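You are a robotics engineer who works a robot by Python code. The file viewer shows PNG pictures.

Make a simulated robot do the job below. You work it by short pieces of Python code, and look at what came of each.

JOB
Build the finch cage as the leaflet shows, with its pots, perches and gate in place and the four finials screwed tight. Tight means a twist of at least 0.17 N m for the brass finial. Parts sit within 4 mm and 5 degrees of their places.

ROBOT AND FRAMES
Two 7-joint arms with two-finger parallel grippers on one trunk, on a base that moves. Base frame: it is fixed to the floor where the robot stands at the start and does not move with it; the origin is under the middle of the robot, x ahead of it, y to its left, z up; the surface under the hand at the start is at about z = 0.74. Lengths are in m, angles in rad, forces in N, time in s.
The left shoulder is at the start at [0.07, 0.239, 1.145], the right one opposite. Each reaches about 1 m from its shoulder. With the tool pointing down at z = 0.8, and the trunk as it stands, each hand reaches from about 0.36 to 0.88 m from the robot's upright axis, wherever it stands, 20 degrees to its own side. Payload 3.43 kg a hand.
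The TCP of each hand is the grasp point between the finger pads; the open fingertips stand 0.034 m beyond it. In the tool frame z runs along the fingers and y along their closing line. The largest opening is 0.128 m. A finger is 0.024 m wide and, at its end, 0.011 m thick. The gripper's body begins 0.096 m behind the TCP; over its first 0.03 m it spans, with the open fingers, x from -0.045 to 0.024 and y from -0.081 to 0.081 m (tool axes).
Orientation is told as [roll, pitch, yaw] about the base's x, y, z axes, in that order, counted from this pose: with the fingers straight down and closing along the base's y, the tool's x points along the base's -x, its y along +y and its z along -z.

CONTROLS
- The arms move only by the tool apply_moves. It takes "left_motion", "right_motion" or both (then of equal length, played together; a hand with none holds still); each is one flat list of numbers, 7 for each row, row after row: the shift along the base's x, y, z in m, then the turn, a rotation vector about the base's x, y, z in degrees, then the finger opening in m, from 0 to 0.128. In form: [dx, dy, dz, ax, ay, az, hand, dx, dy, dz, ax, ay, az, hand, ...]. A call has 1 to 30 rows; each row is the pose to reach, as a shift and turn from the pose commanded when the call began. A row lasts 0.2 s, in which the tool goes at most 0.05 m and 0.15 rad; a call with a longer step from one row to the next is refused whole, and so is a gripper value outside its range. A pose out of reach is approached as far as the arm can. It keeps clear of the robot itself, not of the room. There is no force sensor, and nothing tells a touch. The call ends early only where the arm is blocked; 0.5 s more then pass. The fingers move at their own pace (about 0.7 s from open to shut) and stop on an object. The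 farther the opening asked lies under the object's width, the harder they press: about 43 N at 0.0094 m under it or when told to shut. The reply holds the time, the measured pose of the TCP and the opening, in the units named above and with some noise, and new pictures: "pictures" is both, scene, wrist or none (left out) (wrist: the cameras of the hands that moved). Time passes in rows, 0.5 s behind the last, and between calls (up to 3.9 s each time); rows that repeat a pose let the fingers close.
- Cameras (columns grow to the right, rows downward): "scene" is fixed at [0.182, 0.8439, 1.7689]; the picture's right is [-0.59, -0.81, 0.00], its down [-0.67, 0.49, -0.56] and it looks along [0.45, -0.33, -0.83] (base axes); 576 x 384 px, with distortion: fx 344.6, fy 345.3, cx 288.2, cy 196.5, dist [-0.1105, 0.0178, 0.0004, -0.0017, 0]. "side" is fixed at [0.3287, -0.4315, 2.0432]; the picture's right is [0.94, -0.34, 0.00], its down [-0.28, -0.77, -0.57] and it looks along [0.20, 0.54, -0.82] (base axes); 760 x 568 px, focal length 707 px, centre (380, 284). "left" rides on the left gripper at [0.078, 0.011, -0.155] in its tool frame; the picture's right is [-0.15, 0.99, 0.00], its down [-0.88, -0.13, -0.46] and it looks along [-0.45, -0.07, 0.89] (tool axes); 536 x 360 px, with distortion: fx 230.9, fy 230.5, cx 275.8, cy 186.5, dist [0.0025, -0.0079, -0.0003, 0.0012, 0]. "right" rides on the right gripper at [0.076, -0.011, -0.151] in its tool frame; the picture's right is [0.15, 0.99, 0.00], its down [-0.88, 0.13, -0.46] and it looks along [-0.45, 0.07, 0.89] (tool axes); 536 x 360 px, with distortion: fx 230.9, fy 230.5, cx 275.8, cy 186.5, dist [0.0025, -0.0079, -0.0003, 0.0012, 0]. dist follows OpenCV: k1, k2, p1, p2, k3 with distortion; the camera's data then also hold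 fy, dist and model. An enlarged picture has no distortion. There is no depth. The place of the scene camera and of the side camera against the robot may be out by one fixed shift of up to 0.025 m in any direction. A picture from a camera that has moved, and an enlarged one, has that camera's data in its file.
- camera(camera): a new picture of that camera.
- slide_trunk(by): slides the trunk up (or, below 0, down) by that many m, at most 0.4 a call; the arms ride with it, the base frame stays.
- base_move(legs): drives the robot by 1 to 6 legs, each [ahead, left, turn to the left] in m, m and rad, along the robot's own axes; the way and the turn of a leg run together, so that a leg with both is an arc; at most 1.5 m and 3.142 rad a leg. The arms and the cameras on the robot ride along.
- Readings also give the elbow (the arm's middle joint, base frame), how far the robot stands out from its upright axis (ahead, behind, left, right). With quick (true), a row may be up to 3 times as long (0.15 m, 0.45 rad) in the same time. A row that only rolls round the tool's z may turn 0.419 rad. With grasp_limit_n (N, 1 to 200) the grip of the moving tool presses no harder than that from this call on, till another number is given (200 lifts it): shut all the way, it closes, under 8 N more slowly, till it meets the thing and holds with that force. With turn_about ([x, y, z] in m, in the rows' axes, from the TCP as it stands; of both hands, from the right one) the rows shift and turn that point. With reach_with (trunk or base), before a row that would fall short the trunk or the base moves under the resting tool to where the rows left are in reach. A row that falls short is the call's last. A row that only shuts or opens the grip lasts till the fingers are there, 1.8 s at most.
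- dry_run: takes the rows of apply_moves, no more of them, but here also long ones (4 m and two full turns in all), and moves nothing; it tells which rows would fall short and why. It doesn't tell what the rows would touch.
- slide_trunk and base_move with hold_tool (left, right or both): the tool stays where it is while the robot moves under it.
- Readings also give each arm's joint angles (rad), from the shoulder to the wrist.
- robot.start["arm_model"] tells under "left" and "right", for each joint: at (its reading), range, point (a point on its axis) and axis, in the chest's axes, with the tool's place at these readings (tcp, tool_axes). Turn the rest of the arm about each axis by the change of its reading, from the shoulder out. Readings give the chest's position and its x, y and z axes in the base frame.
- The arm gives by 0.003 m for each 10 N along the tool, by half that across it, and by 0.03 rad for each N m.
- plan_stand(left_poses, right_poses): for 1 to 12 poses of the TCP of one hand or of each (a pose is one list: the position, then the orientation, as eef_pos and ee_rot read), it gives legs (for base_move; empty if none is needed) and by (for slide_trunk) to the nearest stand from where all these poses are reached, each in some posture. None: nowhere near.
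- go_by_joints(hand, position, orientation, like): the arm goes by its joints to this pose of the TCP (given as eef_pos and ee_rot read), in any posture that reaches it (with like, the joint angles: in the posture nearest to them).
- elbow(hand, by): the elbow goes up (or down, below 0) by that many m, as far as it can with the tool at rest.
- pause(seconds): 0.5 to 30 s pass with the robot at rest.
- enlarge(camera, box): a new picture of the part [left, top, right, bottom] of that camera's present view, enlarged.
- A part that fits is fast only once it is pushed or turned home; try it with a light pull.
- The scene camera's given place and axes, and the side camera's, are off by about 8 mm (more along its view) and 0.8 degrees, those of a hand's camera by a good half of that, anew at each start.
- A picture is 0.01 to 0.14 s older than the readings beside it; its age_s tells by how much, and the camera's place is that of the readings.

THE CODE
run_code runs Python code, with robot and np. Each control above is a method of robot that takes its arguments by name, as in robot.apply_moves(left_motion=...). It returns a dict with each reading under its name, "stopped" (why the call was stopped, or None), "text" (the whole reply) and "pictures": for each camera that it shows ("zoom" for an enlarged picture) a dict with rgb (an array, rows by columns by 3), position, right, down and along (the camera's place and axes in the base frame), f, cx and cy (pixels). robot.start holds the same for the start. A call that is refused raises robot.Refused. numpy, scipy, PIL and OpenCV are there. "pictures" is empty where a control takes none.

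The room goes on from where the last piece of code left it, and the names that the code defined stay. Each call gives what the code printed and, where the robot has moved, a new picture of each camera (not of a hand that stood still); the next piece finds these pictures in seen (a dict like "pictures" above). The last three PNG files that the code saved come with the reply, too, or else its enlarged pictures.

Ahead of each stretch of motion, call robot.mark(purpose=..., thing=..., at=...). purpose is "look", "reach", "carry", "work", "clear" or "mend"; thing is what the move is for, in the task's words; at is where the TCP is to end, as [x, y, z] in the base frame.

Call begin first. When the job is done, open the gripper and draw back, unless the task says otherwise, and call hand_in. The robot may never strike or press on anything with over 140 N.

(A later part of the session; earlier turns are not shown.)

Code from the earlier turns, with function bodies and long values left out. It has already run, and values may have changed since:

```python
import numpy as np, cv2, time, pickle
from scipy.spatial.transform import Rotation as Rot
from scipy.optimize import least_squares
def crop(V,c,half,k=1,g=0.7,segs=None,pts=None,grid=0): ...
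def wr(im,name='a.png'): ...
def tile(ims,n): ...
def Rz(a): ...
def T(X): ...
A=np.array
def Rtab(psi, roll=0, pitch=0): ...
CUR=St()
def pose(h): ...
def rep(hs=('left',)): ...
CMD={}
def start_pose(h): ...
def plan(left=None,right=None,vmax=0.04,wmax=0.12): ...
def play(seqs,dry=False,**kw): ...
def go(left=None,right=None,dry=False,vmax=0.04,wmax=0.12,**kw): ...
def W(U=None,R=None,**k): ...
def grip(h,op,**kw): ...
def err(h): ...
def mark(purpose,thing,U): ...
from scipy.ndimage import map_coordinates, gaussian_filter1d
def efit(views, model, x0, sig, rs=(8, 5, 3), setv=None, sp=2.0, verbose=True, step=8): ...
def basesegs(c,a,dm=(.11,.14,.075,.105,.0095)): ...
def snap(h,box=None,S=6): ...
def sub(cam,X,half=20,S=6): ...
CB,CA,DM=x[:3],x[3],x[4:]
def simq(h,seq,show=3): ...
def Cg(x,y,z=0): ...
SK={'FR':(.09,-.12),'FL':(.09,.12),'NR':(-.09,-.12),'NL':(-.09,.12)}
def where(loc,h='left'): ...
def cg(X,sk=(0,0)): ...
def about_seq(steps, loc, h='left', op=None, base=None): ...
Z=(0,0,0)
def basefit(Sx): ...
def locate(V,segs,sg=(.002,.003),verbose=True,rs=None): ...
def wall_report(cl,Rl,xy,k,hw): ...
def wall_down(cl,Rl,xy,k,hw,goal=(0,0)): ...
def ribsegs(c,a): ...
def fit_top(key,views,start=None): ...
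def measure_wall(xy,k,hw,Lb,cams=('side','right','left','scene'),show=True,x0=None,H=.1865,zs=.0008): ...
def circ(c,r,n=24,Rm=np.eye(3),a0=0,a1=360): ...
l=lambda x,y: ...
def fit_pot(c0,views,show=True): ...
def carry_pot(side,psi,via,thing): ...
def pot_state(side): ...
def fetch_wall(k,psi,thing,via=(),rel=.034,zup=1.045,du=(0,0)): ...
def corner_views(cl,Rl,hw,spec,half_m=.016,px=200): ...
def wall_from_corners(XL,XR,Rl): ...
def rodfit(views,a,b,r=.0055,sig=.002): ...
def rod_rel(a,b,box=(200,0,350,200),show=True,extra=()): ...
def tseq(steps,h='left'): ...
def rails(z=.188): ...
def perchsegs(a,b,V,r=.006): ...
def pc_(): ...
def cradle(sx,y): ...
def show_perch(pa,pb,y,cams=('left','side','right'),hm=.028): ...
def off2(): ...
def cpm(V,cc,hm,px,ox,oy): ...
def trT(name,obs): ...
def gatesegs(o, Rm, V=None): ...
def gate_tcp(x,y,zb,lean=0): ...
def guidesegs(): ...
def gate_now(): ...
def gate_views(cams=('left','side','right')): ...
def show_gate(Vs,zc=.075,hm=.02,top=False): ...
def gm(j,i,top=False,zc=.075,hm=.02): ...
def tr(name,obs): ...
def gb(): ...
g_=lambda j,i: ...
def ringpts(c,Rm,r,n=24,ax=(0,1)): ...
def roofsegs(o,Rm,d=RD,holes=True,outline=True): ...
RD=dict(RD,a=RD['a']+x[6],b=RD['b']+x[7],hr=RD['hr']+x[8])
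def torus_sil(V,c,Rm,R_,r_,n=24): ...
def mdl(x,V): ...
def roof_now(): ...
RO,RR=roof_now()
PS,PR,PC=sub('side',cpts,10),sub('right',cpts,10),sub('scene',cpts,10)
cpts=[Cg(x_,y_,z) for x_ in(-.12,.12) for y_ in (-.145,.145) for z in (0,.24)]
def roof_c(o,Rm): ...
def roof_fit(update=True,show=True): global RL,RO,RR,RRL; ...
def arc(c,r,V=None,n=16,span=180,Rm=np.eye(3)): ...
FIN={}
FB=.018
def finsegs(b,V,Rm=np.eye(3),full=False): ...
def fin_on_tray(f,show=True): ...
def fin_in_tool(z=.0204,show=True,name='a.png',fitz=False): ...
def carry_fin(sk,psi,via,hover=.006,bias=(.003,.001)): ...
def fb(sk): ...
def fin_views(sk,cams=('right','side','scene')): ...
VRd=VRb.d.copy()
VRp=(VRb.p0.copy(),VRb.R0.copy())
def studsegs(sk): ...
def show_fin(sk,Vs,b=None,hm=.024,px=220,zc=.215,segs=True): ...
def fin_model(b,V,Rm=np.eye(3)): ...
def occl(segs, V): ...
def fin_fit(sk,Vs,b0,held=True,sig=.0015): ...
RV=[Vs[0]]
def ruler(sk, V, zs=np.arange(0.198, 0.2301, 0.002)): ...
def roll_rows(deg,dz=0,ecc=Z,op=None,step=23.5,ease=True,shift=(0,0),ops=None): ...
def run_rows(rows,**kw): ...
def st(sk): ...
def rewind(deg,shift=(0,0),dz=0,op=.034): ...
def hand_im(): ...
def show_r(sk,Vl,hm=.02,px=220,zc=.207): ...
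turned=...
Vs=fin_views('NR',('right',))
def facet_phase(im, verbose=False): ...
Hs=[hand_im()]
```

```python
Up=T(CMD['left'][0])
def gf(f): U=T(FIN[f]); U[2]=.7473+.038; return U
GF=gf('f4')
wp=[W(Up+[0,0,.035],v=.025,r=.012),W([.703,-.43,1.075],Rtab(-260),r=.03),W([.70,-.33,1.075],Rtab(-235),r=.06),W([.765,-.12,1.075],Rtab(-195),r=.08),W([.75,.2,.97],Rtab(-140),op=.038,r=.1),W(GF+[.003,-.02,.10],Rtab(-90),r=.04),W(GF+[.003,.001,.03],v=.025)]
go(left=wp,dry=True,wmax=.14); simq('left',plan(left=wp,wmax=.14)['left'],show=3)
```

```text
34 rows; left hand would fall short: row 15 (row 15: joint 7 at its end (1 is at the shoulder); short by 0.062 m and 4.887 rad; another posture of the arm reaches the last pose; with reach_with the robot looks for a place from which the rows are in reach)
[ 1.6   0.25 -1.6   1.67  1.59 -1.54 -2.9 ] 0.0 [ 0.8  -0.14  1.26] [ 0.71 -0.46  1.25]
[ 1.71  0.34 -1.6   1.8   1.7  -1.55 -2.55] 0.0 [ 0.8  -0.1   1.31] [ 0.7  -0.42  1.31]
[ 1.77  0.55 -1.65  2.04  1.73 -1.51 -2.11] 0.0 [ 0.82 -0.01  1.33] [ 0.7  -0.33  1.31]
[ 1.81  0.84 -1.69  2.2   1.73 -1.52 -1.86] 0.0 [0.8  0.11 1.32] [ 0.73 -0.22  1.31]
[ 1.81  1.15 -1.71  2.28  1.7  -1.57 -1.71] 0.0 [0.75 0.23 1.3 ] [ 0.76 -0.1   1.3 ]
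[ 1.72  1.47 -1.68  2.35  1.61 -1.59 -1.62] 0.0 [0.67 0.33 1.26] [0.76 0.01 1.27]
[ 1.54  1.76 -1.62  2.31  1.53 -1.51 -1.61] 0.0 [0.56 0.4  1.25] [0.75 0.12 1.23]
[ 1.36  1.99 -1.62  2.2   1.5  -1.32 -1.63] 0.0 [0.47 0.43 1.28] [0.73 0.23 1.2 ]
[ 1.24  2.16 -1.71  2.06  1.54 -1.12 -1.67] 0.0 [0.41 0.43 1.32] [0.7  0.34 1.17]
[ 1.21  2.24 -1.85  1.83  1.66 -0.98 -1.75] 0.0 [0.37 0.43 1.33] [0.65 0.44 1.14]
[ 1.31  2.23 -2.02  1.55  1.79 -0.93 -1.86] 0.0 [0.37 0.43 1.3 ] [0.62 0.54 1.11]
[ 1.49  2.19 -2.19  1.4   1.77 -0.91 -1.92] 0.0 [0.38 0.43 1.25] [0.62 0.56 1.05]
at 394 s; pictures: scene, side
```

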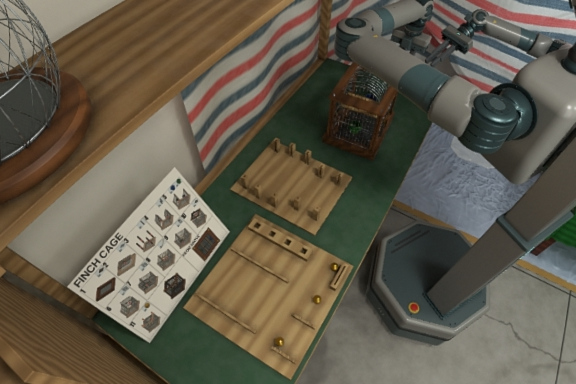

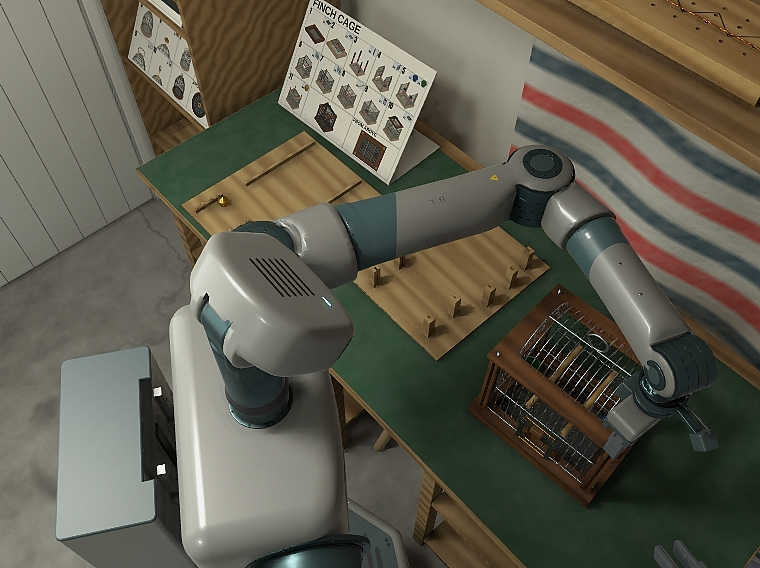

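```python
def mkrows(seq,p0,R0_):
    out=[]; prev=np.zeros(3)
    for p,R,o in seq:
        v=Rot.from_matrix(R@R0_.T).as_rotvec(); a=np.linalg.norm(v)
        if a>1e-6: v=min((v*(1+2*np.pi*k/a) for k in (-1,0,1)),key=lambda w:np.linalg.norm(w-prev))
        prev=v; out+=[float(x) for x in (*(p-p0),*np.degrees(v),min(max(o,0),.128))]
    return out
def dry(wp,**k):
    s=plan(left=wp,**k)['left']; kk=int(np.ceil(len(s)/30)); t=robot.dry_run(left_motion=mkrows(s[::-1][::kk][::-1],*start_pose('left')))['text']; print(len(s),'rows;',t); return 'every row is in reach' in t
if dry(wp,wmax=.14):
    mark('clear','finial',Up+[0,0,.04])
    r=grip('left',.035)
    mark('reach','finial',GF)
    r=go(left=wp,wmax=.14); rep(); print(err('left'))
    c=fin_on_tray('f4')
    Vs=fin_views('NR',('right','side')); RV.append(Vs[0]); wr(np.hstack([show_r('NR',RV[-1:],px=330,hm=.026),show_fin('NR',Vs[1:],b=Cg(*SK['NR'],.1975),px=330,zc=.207)]),'b.png')
```

```text
34 rows; every row is in reach
left t=403.8 T [0.6145 0.5576 0.8167] rpy [  0.11  -0.4  -90.2 ] op 0.0378 q [1.747, 2.318, -2.101, 1.431, 1.506, -1.157, -1.897] elb [0.328 0.429 1.191] chest z 1.2527
(array([-4.13, -0.37,  1.4 ]), array([-0.4 , -0.11, -0.2 ]))
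f4 [0.615  0.5592 0.7653] rel [  0.53   1.56 -51.4 ]
at 404 s; pictures: scene, left, side, a.png, b.png
```

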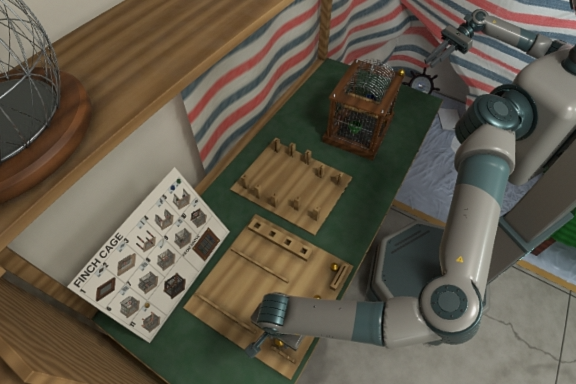

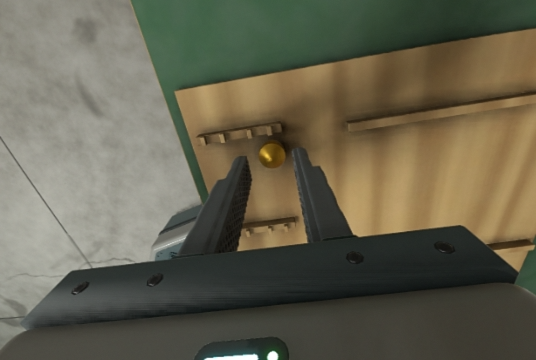

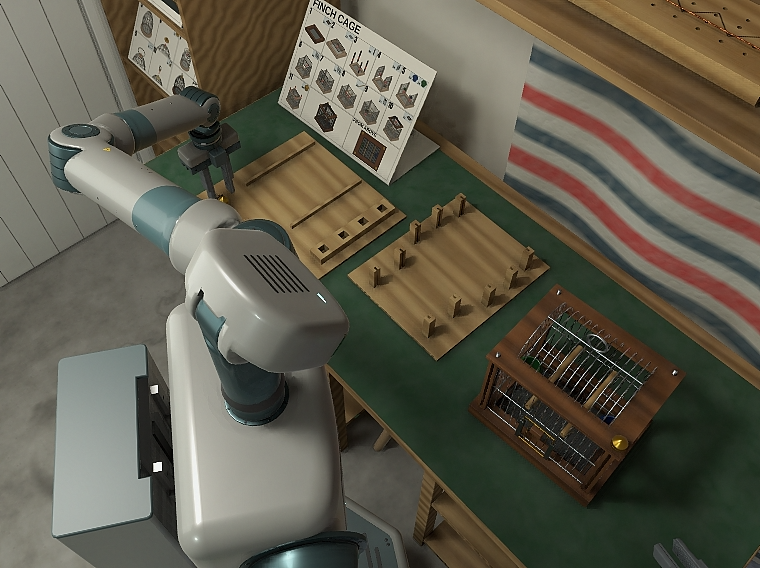

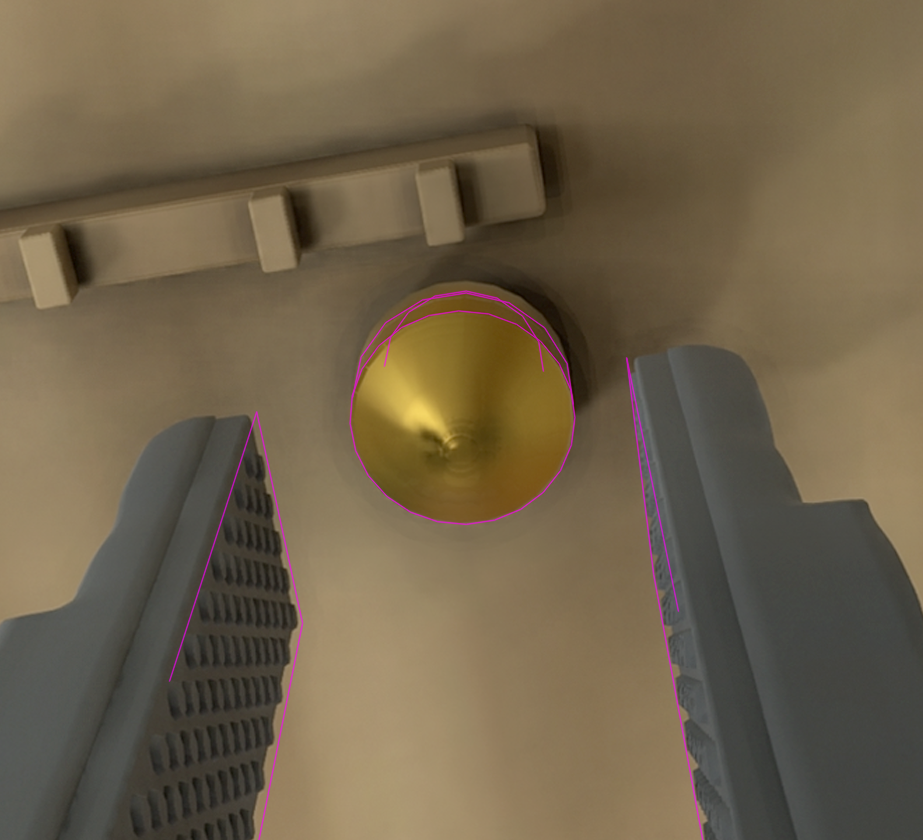

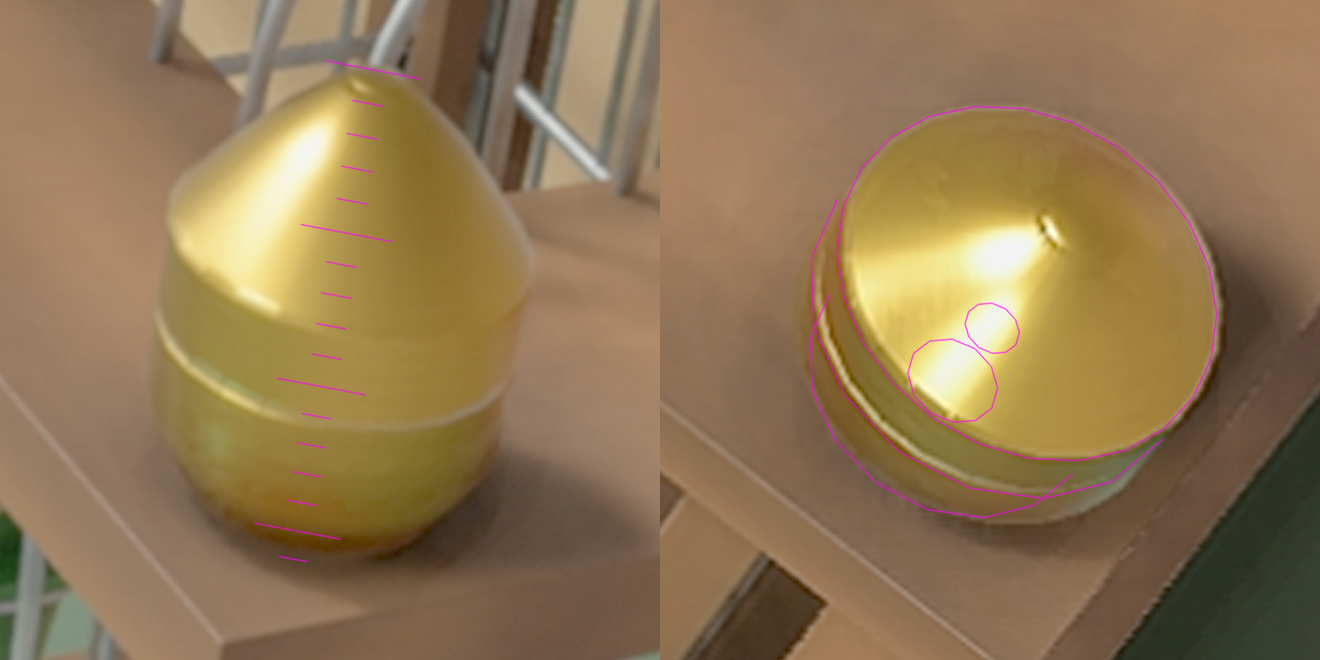

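```python
def take_fin(f,c):
    rel=T(c-pose('left')[0])*1000; d=A([rel[0]*.7,rel[1]*.7,rel[2]+20.0])
    r=play(tseq([(d*[min(1,2*s),min(1,2*s),s],None) for s in (.3,.65,.9,1)])); print(err('left'))
    c=fin_on_tray(f,show=False); rel=T(c-pose('left')[0])*1000; d=A([rel[0],rel[1],0])*.8
    if np.abs(rel[:2]).max()>4: print('off'); return False
    r=play(tseq([(d*.7,.031),(d,.028),(d,0.)]),grasp_limit_n=30); r=grip('left',0.0); rep(); print(err('left'))
    zc=pose('left')[0][2]-.7653
    loc,_=fin_in_tool(z=zc); return loc+[0,0,FB]
FBL=take_fin('f4',c); print(FBL)
wp=carry_fin('FR',75,[W([.75,.22,.96],Rtab(-45),r=.1),W([.80,-.08,1.075],Rtab(10),r=.08),W([.872,-.25,1.075],Rtab(45),r=.06)],hover=.004,bias=(.002,0))
dry(wp,wmax=.14); simq('left',plan(left=wp,wmax=.14)['left'],show=3)
```

```text
(array([-3.57, -1.3 ,  1.8 ]), array([-0.29, -0.11, -0.2 ]))
f4 [0.6156 0.5592 0.7653] rel [  0.25   1.39 -20.4 ]
left t=407.0 T [0.6144 0.559  0.7852] rpy [  0.34   0.   -90.25] op 0.0252 q [1.813, 2.309, -2.178, 1.381, 1.484, -1.119, -1.915] elb [0.339 0.429 1.172] chest z 1.2522
(array([-4.8 , -1.23,  1.3 ]), array([-0.  , -0.34, -0.25]))
cone base in tool [ 0.44  0.06 19.9 ]
[0.0004 0.0001 0.0379]
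33 rows; every row is in reach
[ 1.63  2.31 -1.99  1.51  1.55 -1.19 -1.8 ] 0.0 [0.33 0.44 1.22] [0.62 0.55 1.1 ]
[ 1.45  2.25 -1.9   1.82  1.54 -1.15 -1.21] 0.0 [0.36 0.44 1.27] [0.66 0.44 1.13]
[ 1.31  2.13 -1.74  2.04  1.52 -1.16 -0.62] 0.0 [0.41 0.44 1.3 ] [0.7  0.34 1.16]
[ 1.21  1.96 -1.53  2.19  1.51 -1.25 -0.04] 0.0 [0.49 0.43 1.3 ] [0.74 0.23 1.19]
[ 1.17  1.74 -1.29  2.27  1.55 -1.44  0.59] 0.0 [0.58 0.4  1.28] [0.77 0.12 1.23]
[ 1.25  1.44 -1.16  2.26  1.6  -1.67  1.21] 0.0 [0.68 0.33 1.24] [0.78 0.01 1.27]
[ 1.47  1.14 -1.28  2.13  1.64 -1.76  1.75] 0.0 [0.76 0.23 1.24] [ 0.81 -0.09  1.31]
[ 1.62  0.87 -1.49  1.87  1.64 -1.68  2.14] 0.0 [0.8  0.13 1.27] [ 0.85 -0.2   1.31]
[ 1.69  0.6  -1.62  1.58  1.67 -1.59  2.46] 0.0 [0.82 0.01 1.3 ] [ 0.88 -0.32  1.31]
[ 1.7   0.32 -1.68  1.22  1.71 -1.55  2.68] 0.0 [ 0.8  -0.11  1.3 ] [ 0.89 -0.43  1.3 ]
[ 1.64  0.28 -1.7   1.17  1.68 -1.5   2.71] 0.0 [ 0.8  -0.12  1.28] [ 0.89 -0.45  1.26]
at 407 s; pictures: scene, left, side, a.png
```

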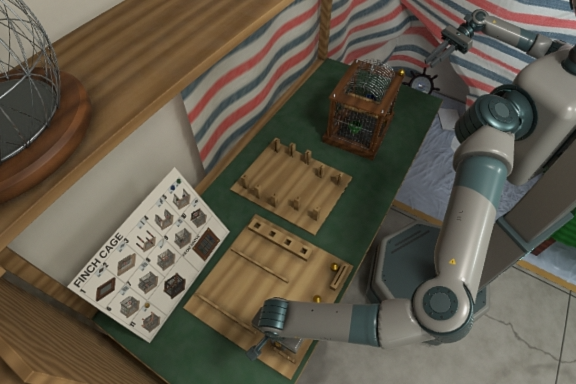

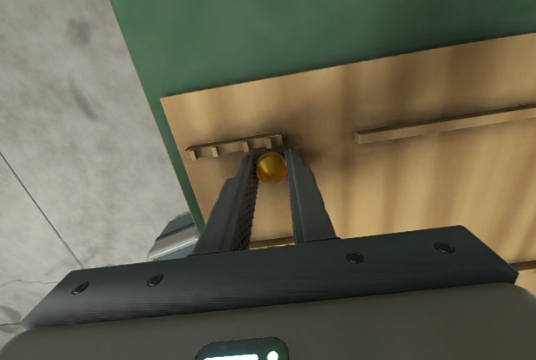

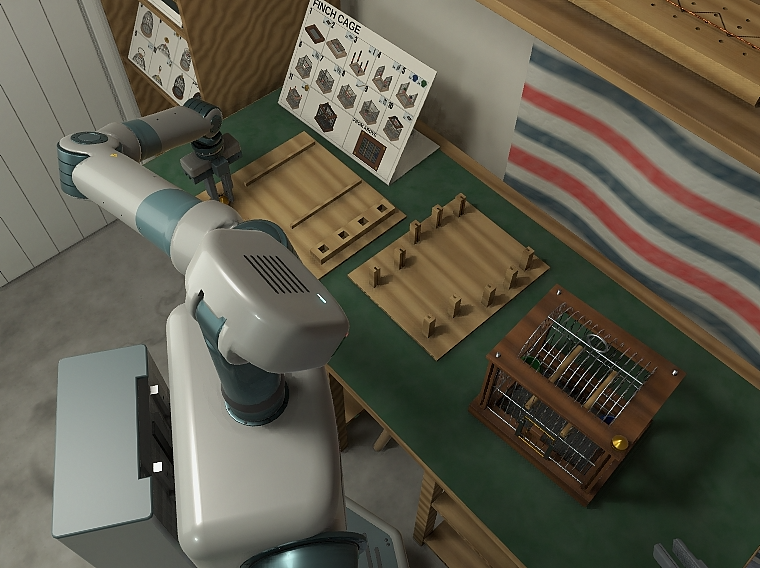

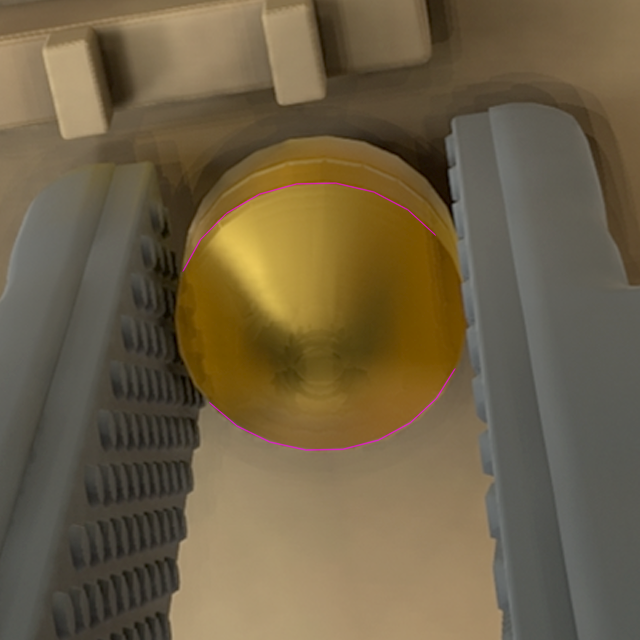

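```python
FBL[2]=.0383
wp=carry_fin('FR',82,[W([.75,.22,.96],Rtab(-42),r=.1),W([.80,-.08,1.075],Rtab(14),r=.08),W([.872,-.25,1.075],Rtab(50),r=.06)],hover=.004,bias=(.002,0))
def relocate_right():
    global VRd,VRp
    V=sub('right',cpts,8); locate(V,basesegs(CB,CA,DM),verbose=False); VRd=V.d.copy(); VRp=(V.p0.copy(),V.R0.copy())
if dry(wp,wmax=.14):
    mark('carry','finial',T(Cg(*SK['FR'],.2015+.0383)))
    r=go(left=wp,wmax=.14); st('FR'); print(fb('FR')); relocate_right()
    Vs=fin_views('FR',('right','side','left')); wr(np.vstack([show_fin('FR',Vs,zc=.212),show_fin('FR',Vs,zc=.212,segs=False)]))
```

```text
33 rows; every row is in reach
t 414.9 psi 81.98 q7 2.861 op 0.0252 tcp [ -2.1  -3.1 250.9] err [-3.99 -3.66  0.94] [ 0.09  0.22 -0.02] q [1.67, 0.284, -1.733, 1.21, 1.71, -1.477]
[ -2.41  -3.41 212.64]
at 415 s; pictures: scene, left, side, a.png
```

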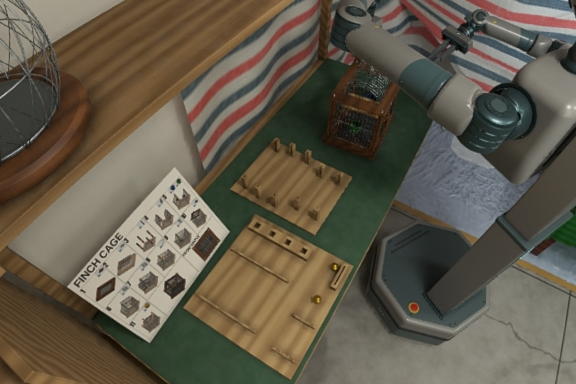

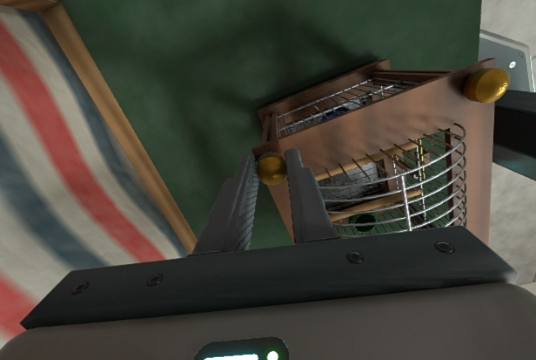

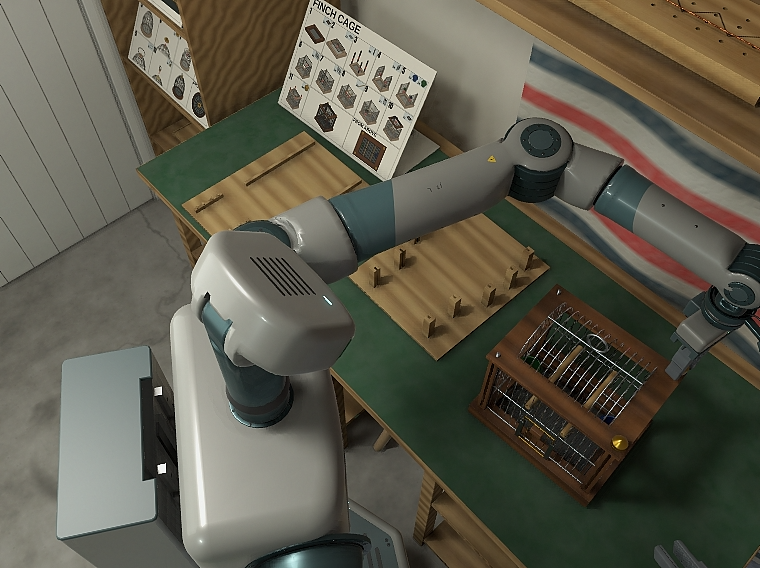

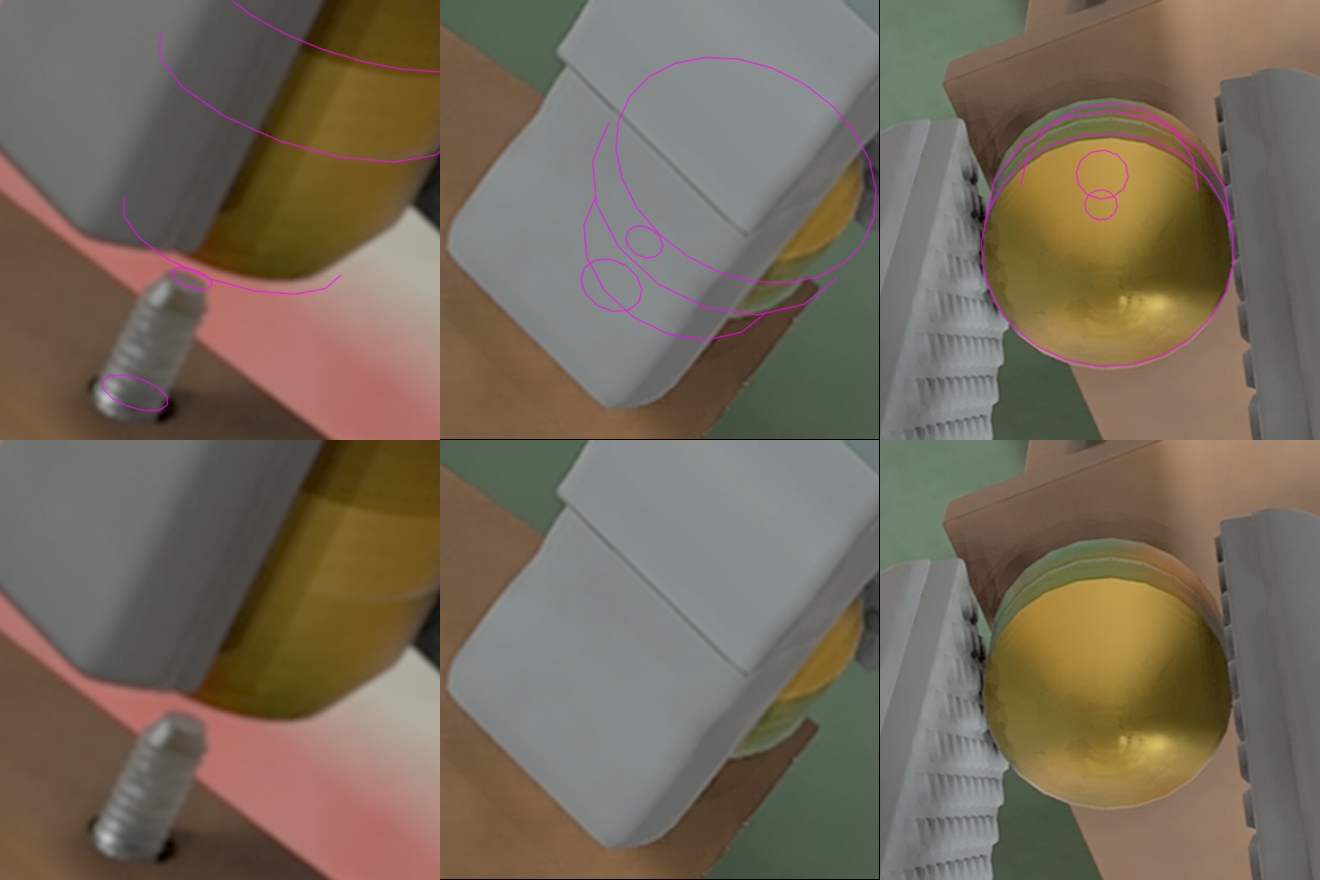

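```python
def roof_static():
    global RO,RR
    Vs=[sub(c,cpts,8) for c in ('side','scene')]; Vs[0].d=PS.d.copy(); Vs[1].d=PC.d.copy()
    def mdl(x,V): return roofsegs(RO+[x[0],x[1],0],Rz(x[2])@RR,RD,holes=False)
    x,sd=efit(Vs[:1],mdl,np.zeros(3),[.0015,.0015,.005],rs=(8,5,3),verbose=False); RO,RR=RO+[x[0],x[1],0],Rz(x[2])@RR; print('roof',roof_c(RO,RR)); return Vs
def roofall(V):
    s=roofsegs(RO,RR,RD,holes=False); pc=RR.T@(V.pose()[0]-RO); a,b,t=RD['a'],RD['b'],RD['t']; f=lambda *q:RO+RR@A(q)
    if abs(pc[0])>a+.01: sx=np.sign(pc[0]); s.append((f(sx*a,-b,-t),f(sx*a,b,-t)))
    if abs(pc[1])>b+.01: sy=np.sign(pc[1]); s.append((f(-a,sy*b,-t),f(a,sy*b,-t)))
    return s
def tool_true(loc,show=None):
    V=snap('left',[40,0,520,260]); V.d=np.zeros(6); p0,R0n=V.pose(); segs=roofall(V)
    def setv(x): V.d=x
    x,sd=efit([V],lambda x,V:segs,np.zeros(6),[.0018]*3+[.002]*3,rs=(22,12,6,3),setv=setv,verbose=True); V.d=x
    p1,R1=V.pose(); X=p1+R1@R0n.T@(where(loc)-p0)
    if show: wr(crop(V,V.proj(X)[0],(900,520),.7,segs=segs),show)
    return X
RO,RR=Cg(0,0,.1978),Rz(CA)@Rz(-np.pi/2); _=roof_static()
X=tool_true(FBL,'a.png'); print((cg(X,SK['FR'])*1000).round(2),fb('FR'))
```

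```text
roof (array([  0.05,  -0.32, 197.8 ]), array([ 0.  ,  0.  , -0.07]))
  efit n,med|e|,inl: [('left', 186, 0.35, 0.89)]
[ -0.1   -2.21 212.57] [ -2.41  -3.41 212.64]
at 415 s; pictures: a.png
```

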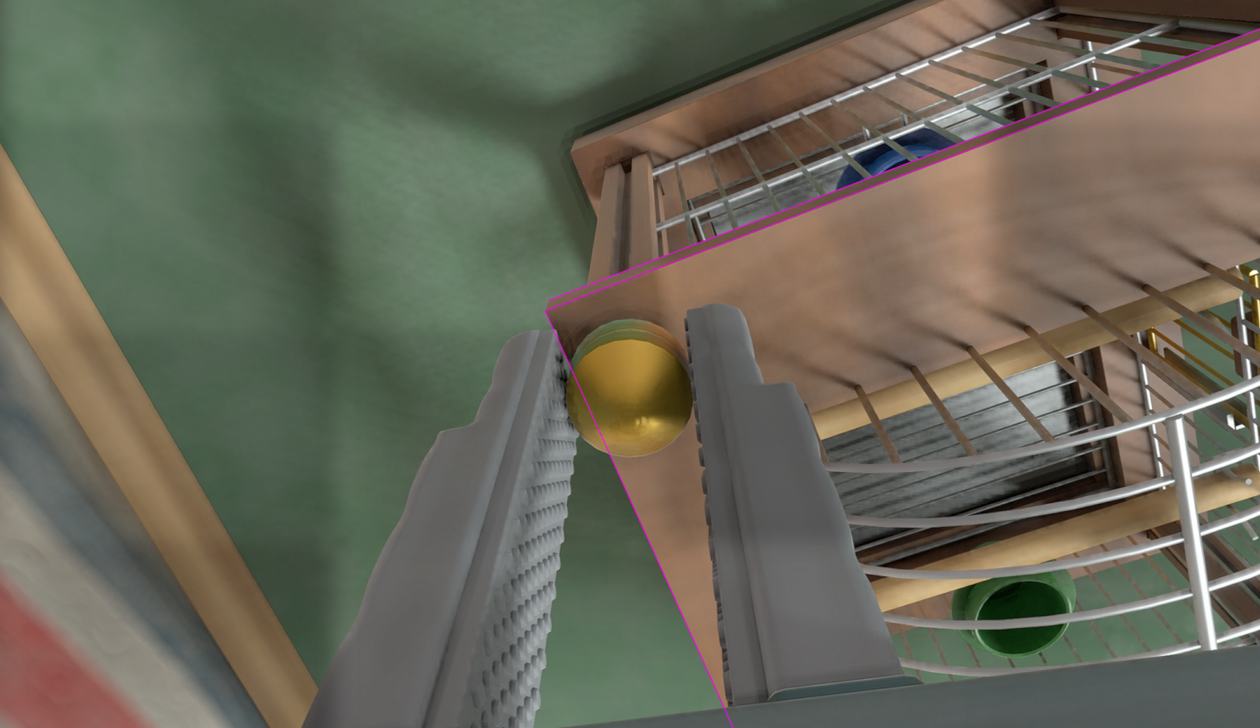

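```python
def seat_fin(sk,X):
    for it in range(3):
        c=cg(X,SK[sk])*1000
        if it>0 and np.hypot(c[0],c[1])<1.0: break
        d=A([-c[0],-c[1],min(0,209.3-c[2])]); r=play(about_seq([(d*[.7,.7,.4],Z),(d,Z)],FBL)); X=tool_true(FBL); print((cg(X,SK[sk])*1000).round(2),err('left')[0])
    c=cg(X,SK[sk])*1000
    if np.hypot(c[0],c[1])>1.3: print('not centred'); return X
    d=c[2]-199.3; e0=err('left')[0][2]
    r=play(about_seq([((-c[0]*.5,-c[1]*.5,-d*s),Z) for s in (.25,.55,.85,1)],FBL)); X=tool_true(FBL); print((cg(X,SK[sk])*1000).round(2),err('left')[0],e0)
    return X
X=seat_fin('FR',X)
Vs=fin_views('FR',('right','side','left')); wr(np.vstack([show_fin('FR',Vs,b=X,zc=.21),show_fin('FR',Vs,zc=.21,segs=False)]))
```

```text
efit n,med|e|,inl: [('left', 187, 0.36, 0.83)]
[  0.3    1.82 208.99] [-2.72  0.46  0.52]
  efit n,med|e|,inl: [('left', 188, 0.36, 0.86)]
[ -0.18   0.68 209.71] [-3.19 -0.26  0.12]
  efit n,med|e|,inl: [('left', 187, 0.41, 0.87)]
[ -0.29  -0.51 202.01] [-3.04 -1.65  4.13] 0.12
at 418 s; pictures: scene, left, side, a.png
```

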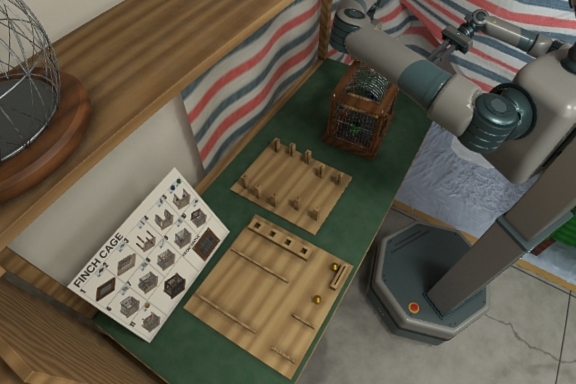

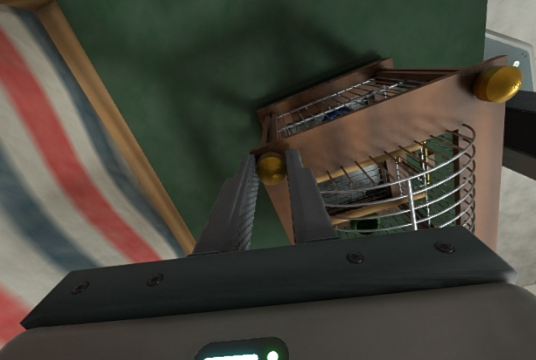

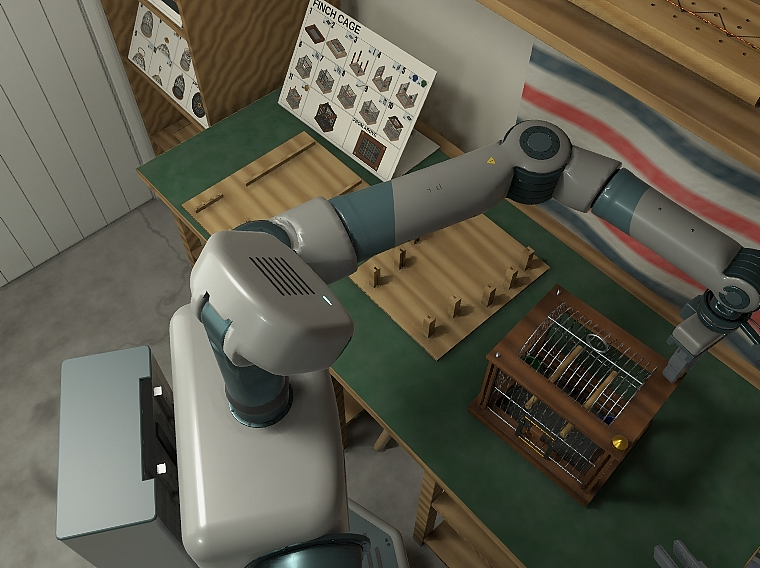

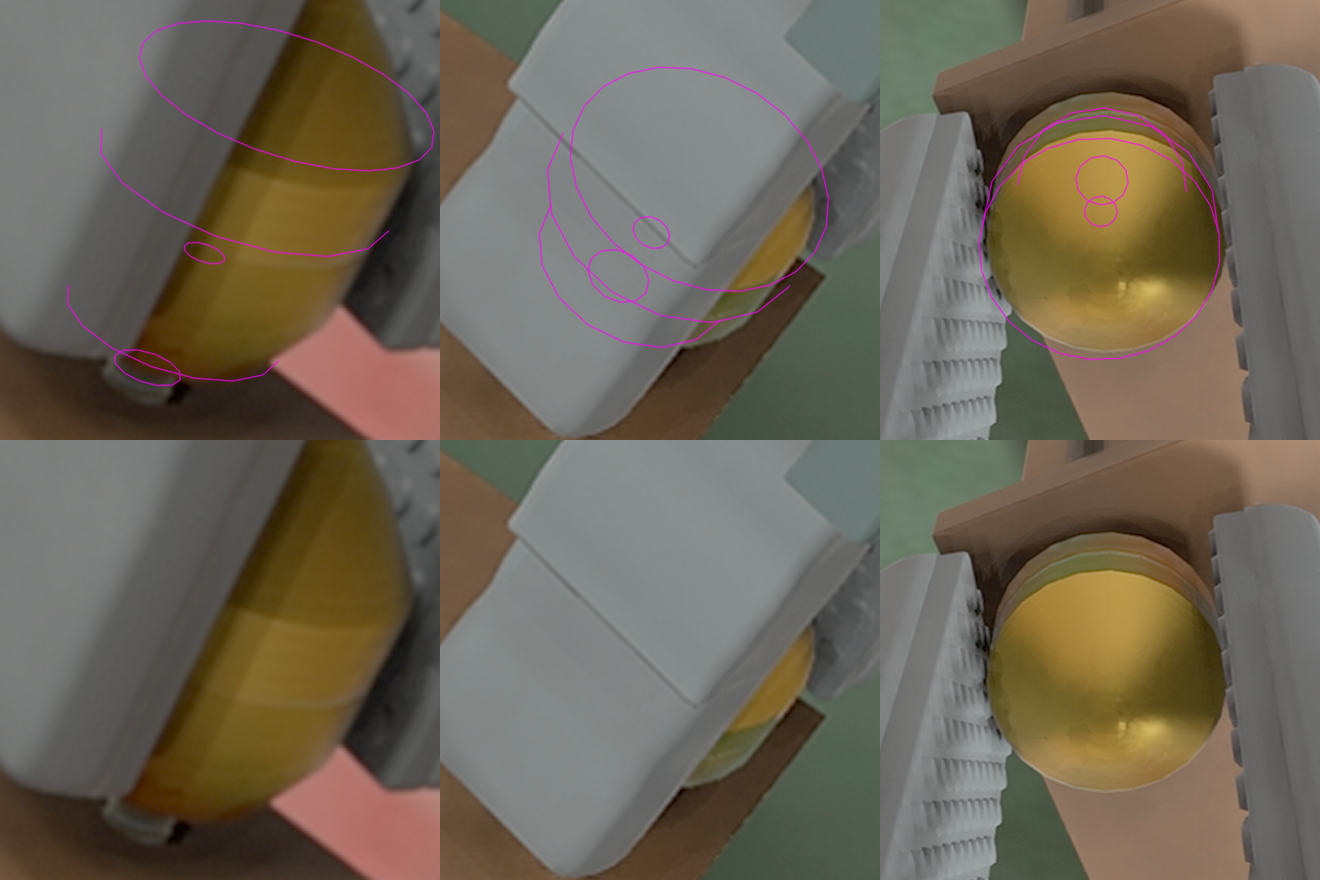

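```python
def fin_free(sk,zb):
    # place of the free-standing finial in the tool frame, and the shift that would centre the hand (cage axes, mm)
    X=tool_true(A([0,0,0.])); tz=cg(X,SK[sk])[2]; loc,im=fin_in_tool(z=tz-zb-FB,show=False); p,R=pose('left')
    d=(Rz(CA).T@R@A([loc[0],loc[1],0]))[:2]*1000; print('tcp',(cg(X,SK[sk])*1000).round(2),'finial off',d.round(2)); return d,tz
mark('work','finial',T(Cg(*SK['FR'],.198+.0383)))
SW=np.degrees(CUR.r['left_joint angles'][6]+2.9); print(SW)
r=run_rows(roll_rows(-SW,dz=-.3,ecc=(FBL[0],0,0))); st('FR')
r=rewind(SW,dz=1.0); st('FR')
d,tz=fin_free('FR',.2012); relocate_right(); RV=[fin_views('FR',('right',))[0]]; wr(show_r('FR',RV,px=330,hm=.026))
```

```text
330.25287311340645
t 422.2 psi 111.71 q7 -2.887 op 0.0252 tcp [ -2.1  -0.5 240.9] err [-3.89 -1.08  4.93] [ 0.19 -0.17 -0.03] q [1.588, 0.295, -1.609, 1.223, 1.592, -1.545]
t 426.4 psi 81.98 q7 2.871 op 0.0340 tcp [ -2.   -1.5 238.3] err [-3.68 -2.14  1.33] [ 0.24  0.08 -0.02] q [1.651, 0.29, -1.737, 1.223, 1.691, -1.463]
  efit n,med|e|,inl: [('left', 135, 0.26, 0.84)]
cone base in tool [ 0.99 -0.07 19.05]
tcp [ -0.87  -2.12 238.25] finial off [-0.15 -0.98]
at 426 s; pictures: scene, left, side, a.png
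```

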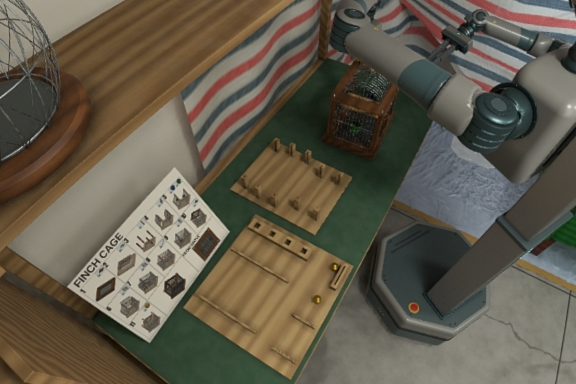

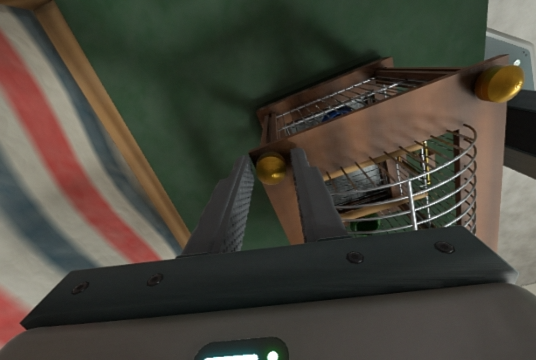

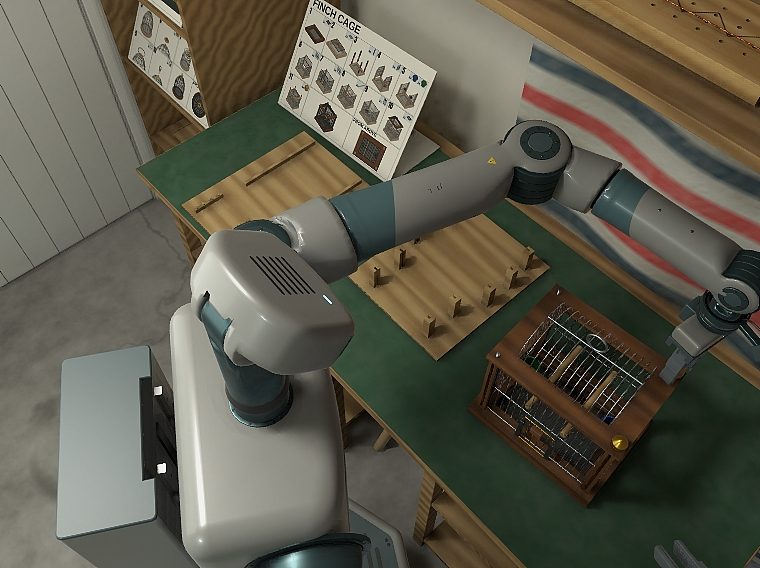

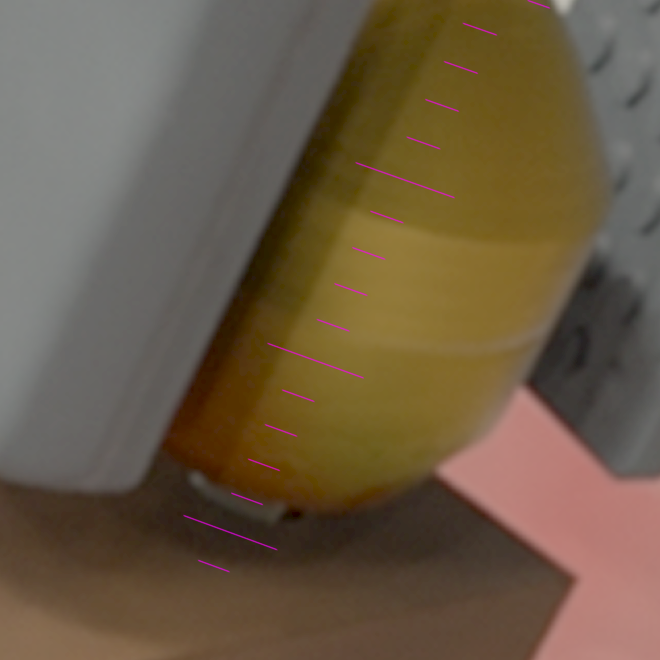

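```python
def regrip(d,lim=30):
    s=Rz(CA)@A([d[0],d[1],0])*.7/1000
    if np.linalg.norm(s)>.0004: return run_rows([[*s,0,0,0,.03],[*s,0,0,0,0.],[*s,0,0,0,0.],[*s,0,0,0,0.]],grasp_limit_n=lim)
    return grip('left',0.0,grasp_limit_n=lim)
def fin_off(sk,zb):
    tz=cg(pose('left')[0],SK[sk])[2]; loc,im=fin_in_tool(z=tz-zb-FB,show=False); p,R=pose('left')
    return (Rz(CA).T@R@A([loc[0],loc[1],0]))[:2]*1000,loc
def stroke(sk,zb,d,right=True):
    r=regrip(d); _,loc=fin_off(sk,zb); st(sk); ph0=facet_phase(hand_im())[0]
    r=run_rows(roll_rows(-SW,dz=-1.5,ecc=(loc[0]*.8,0,0))); st(sk); print('facets',ph0,facet_phase(hand_im())[0])
    r=rewind(SW,dz=.7); d,loc=fin_off(sk,zb-.001)
    if right: relocate_right(); RV.append(fin_views(sk,('right',))[0])
    return d
for zb in (.2012,.2002):
    d=stroke('FR',zb,d)
st('FR'); wr(show_r('FR',RV,px=220,hm=.026))
```

```text
cone base in tool [ 0.13  0.14 18.74]
t 427.7 psi 81.98 q7 2.871 op 0.0244 tcp [ -3.1  -0.3 237.9] err [-4.79 -0.32  0.93] [ 0.36  0.07 -0.02] q [1.651, 0.286, -1.737, 1.22, 1.691, -1.464]
t 431.5 psi 111.66 q7 -2.890 op 0.0244 tcp [ -2.5  -1.2 237.8] err [-4.09 -1.12  2.33] [ 0.2  -0.04 -0.09] q [1.583, 0.295, -1.611, 1.222, 1.59, -1.538]
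facets [(np.float64(1.6), np.float64(0.39)), (np.float64(2.8), np.float64(0.46))] [(np.float64(1.8), np.float64(0.53)), (np.float64(2.5), np.float64(0.49))]
cone base in tool [-0.61  0.32 19.44]
cone base in tool [-0.5   0.11 19.44]
t 436.9 psi 82.04 q7 2.868 op 0.0248 tcp [ -1.4  -1.9 237.6] err [-2.76 -2.16  1.43] [0.42 0.11 0.04] q [1.646, 0.284, -1.731, 1.213, 1.686, -1.47]
t 440.7 psi 111.71 q7 -2.883 op 0.0248 tcp [ -2.4  -0.7 237.4] err [-4.03 -1.1   2.73] [ 0.07 -0.03 -0.03] q [1.592, 0.297, -1.63, 1.227, 1.602, -1.525]
facets [(np.float64(3.6), np.float64(0.46)), (np.float64(3.1), np.float64(0.44))] [(np.float64(1.3), np.float64(0.49)), (np.float64(1.8), np.float64(0.49))]
cone base in tool [-0.82  0.5  19.94]
t 444.9 psi 82.32 q7 2.875 op 0.0338 tcp [ -1.5  -2.3 237.1] err [-3.03 -2.59  1.73] [0.24 0.08 0.32] q [1.648, 0.288, -1.731, 1.218, 1.688, -1.466]
at 445 s; pictures: scene, side, a.png
```

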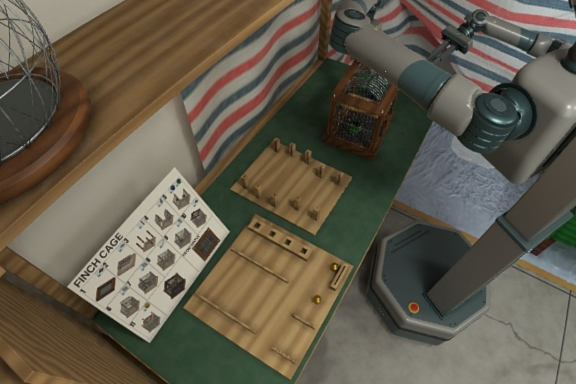

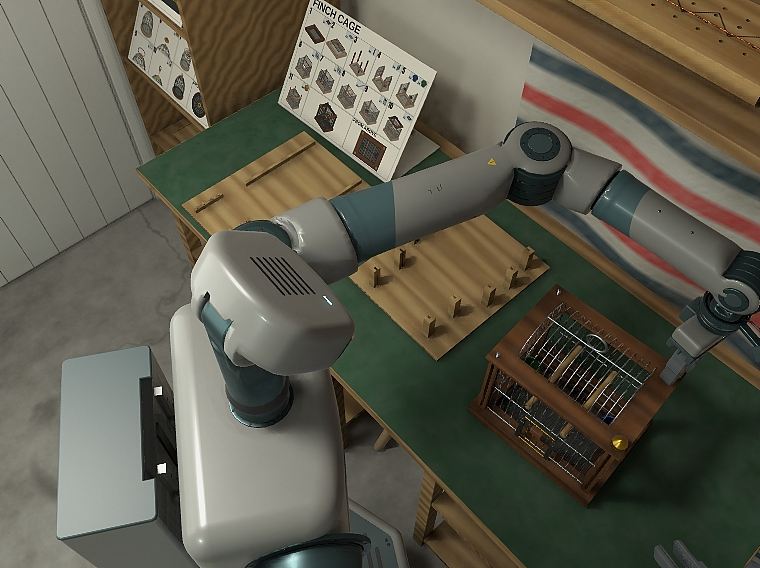

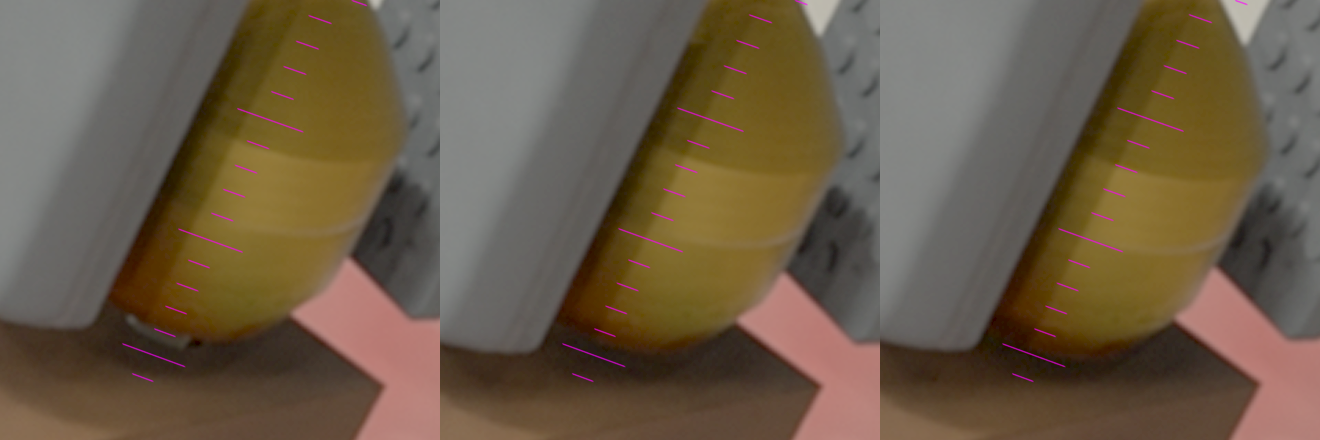

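```python
def ph():
    o,c=facet_phase(hand_im()); z=sum(a*np.exp(2j*np.pi*p/15) for p,a in o); return np.angle(z)*15/2/np.pi%15
def turn_watch(sk,zb,parts,d=None,lim=200):
    if d is not None: regrip(d,lim)
    _,loc=fin_off(sk,zb); st(sk); p0=ph(); n=0
    for a in parts:
        r=run_rows(roll_rows(-a,dz=-a/360*1.2,ecc=(loc[0]*.8,0,0),ease=a>60)); st(sk); p1=ph(); s=(p0-p1+2)%15-2; lag=err('left')[1][2]; n+=a
        print('   turned',a,'slip mod 15: %.1f (full slip would be %.1f) lag %.2f'%(s,a%15,lag)); p0=p1
        if s>2.5 or lag>.4: return True
    return False
tight=turn_watch('FR',.1993,[128,98,98],d); print(tight)
relocate_right(); RV.append(fin_views('FR',('right',))[0]); wr(show_r('FR',RV[-2:],px=330,hm=.026))
```

```text
cone base in tool [ 0.09  0.14 19.94]
t 446.1 psi 82.21 q7 2.873 op 0.0249 tcp [ -3.   -0.4 237.2] err [-4.41 -1.44  1.83] [0.24 0.08 0.21] q [1.648, 0.29, -1.731, 1.222, 1.686, -1.468]
t 448.2 psi -45.96 q7 0.644 op 0.0249 tcp [ -3.   -0.  236.8] err [-4.52 -0.97  1.86] [ 0.4  -0.33  0.04] q [1.618, 0.291, -1.677, 1.222, 1.637, -1.501]
   turned 128 slip mod 15: 0.0 (full slip would be 8.0) lag 0.04
t 450.0 psi -144.11 q7 -1.061 op 0.0249 tcp [ -0.9   0.  237.9] err [-2.28 -0.77  3.28] [-0.21 -0.29 -0.11] q [1.587, 0.302, -1.634, 1.234, 1.595, -1.511]
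   turned 98 slip mod 15: 0.0 (full slip would be 8.0) lag -0.11
t 451.7 psi 117.90 q7 -2.775 op 0.0249 tcp [ -1.9  -1.1 236.3] err [-3.2  -2.02  2.01] [ 0.01 -0.38 -0.1 ] q [1.571, 0.298, -1.604, 1.229, 1.576, -1.536]
   turned 98 slip mod 15: -0.2 (full slip would be 8.0) lag -0.10
False
at 452 s; pictures: scene, left, side, a.png
```

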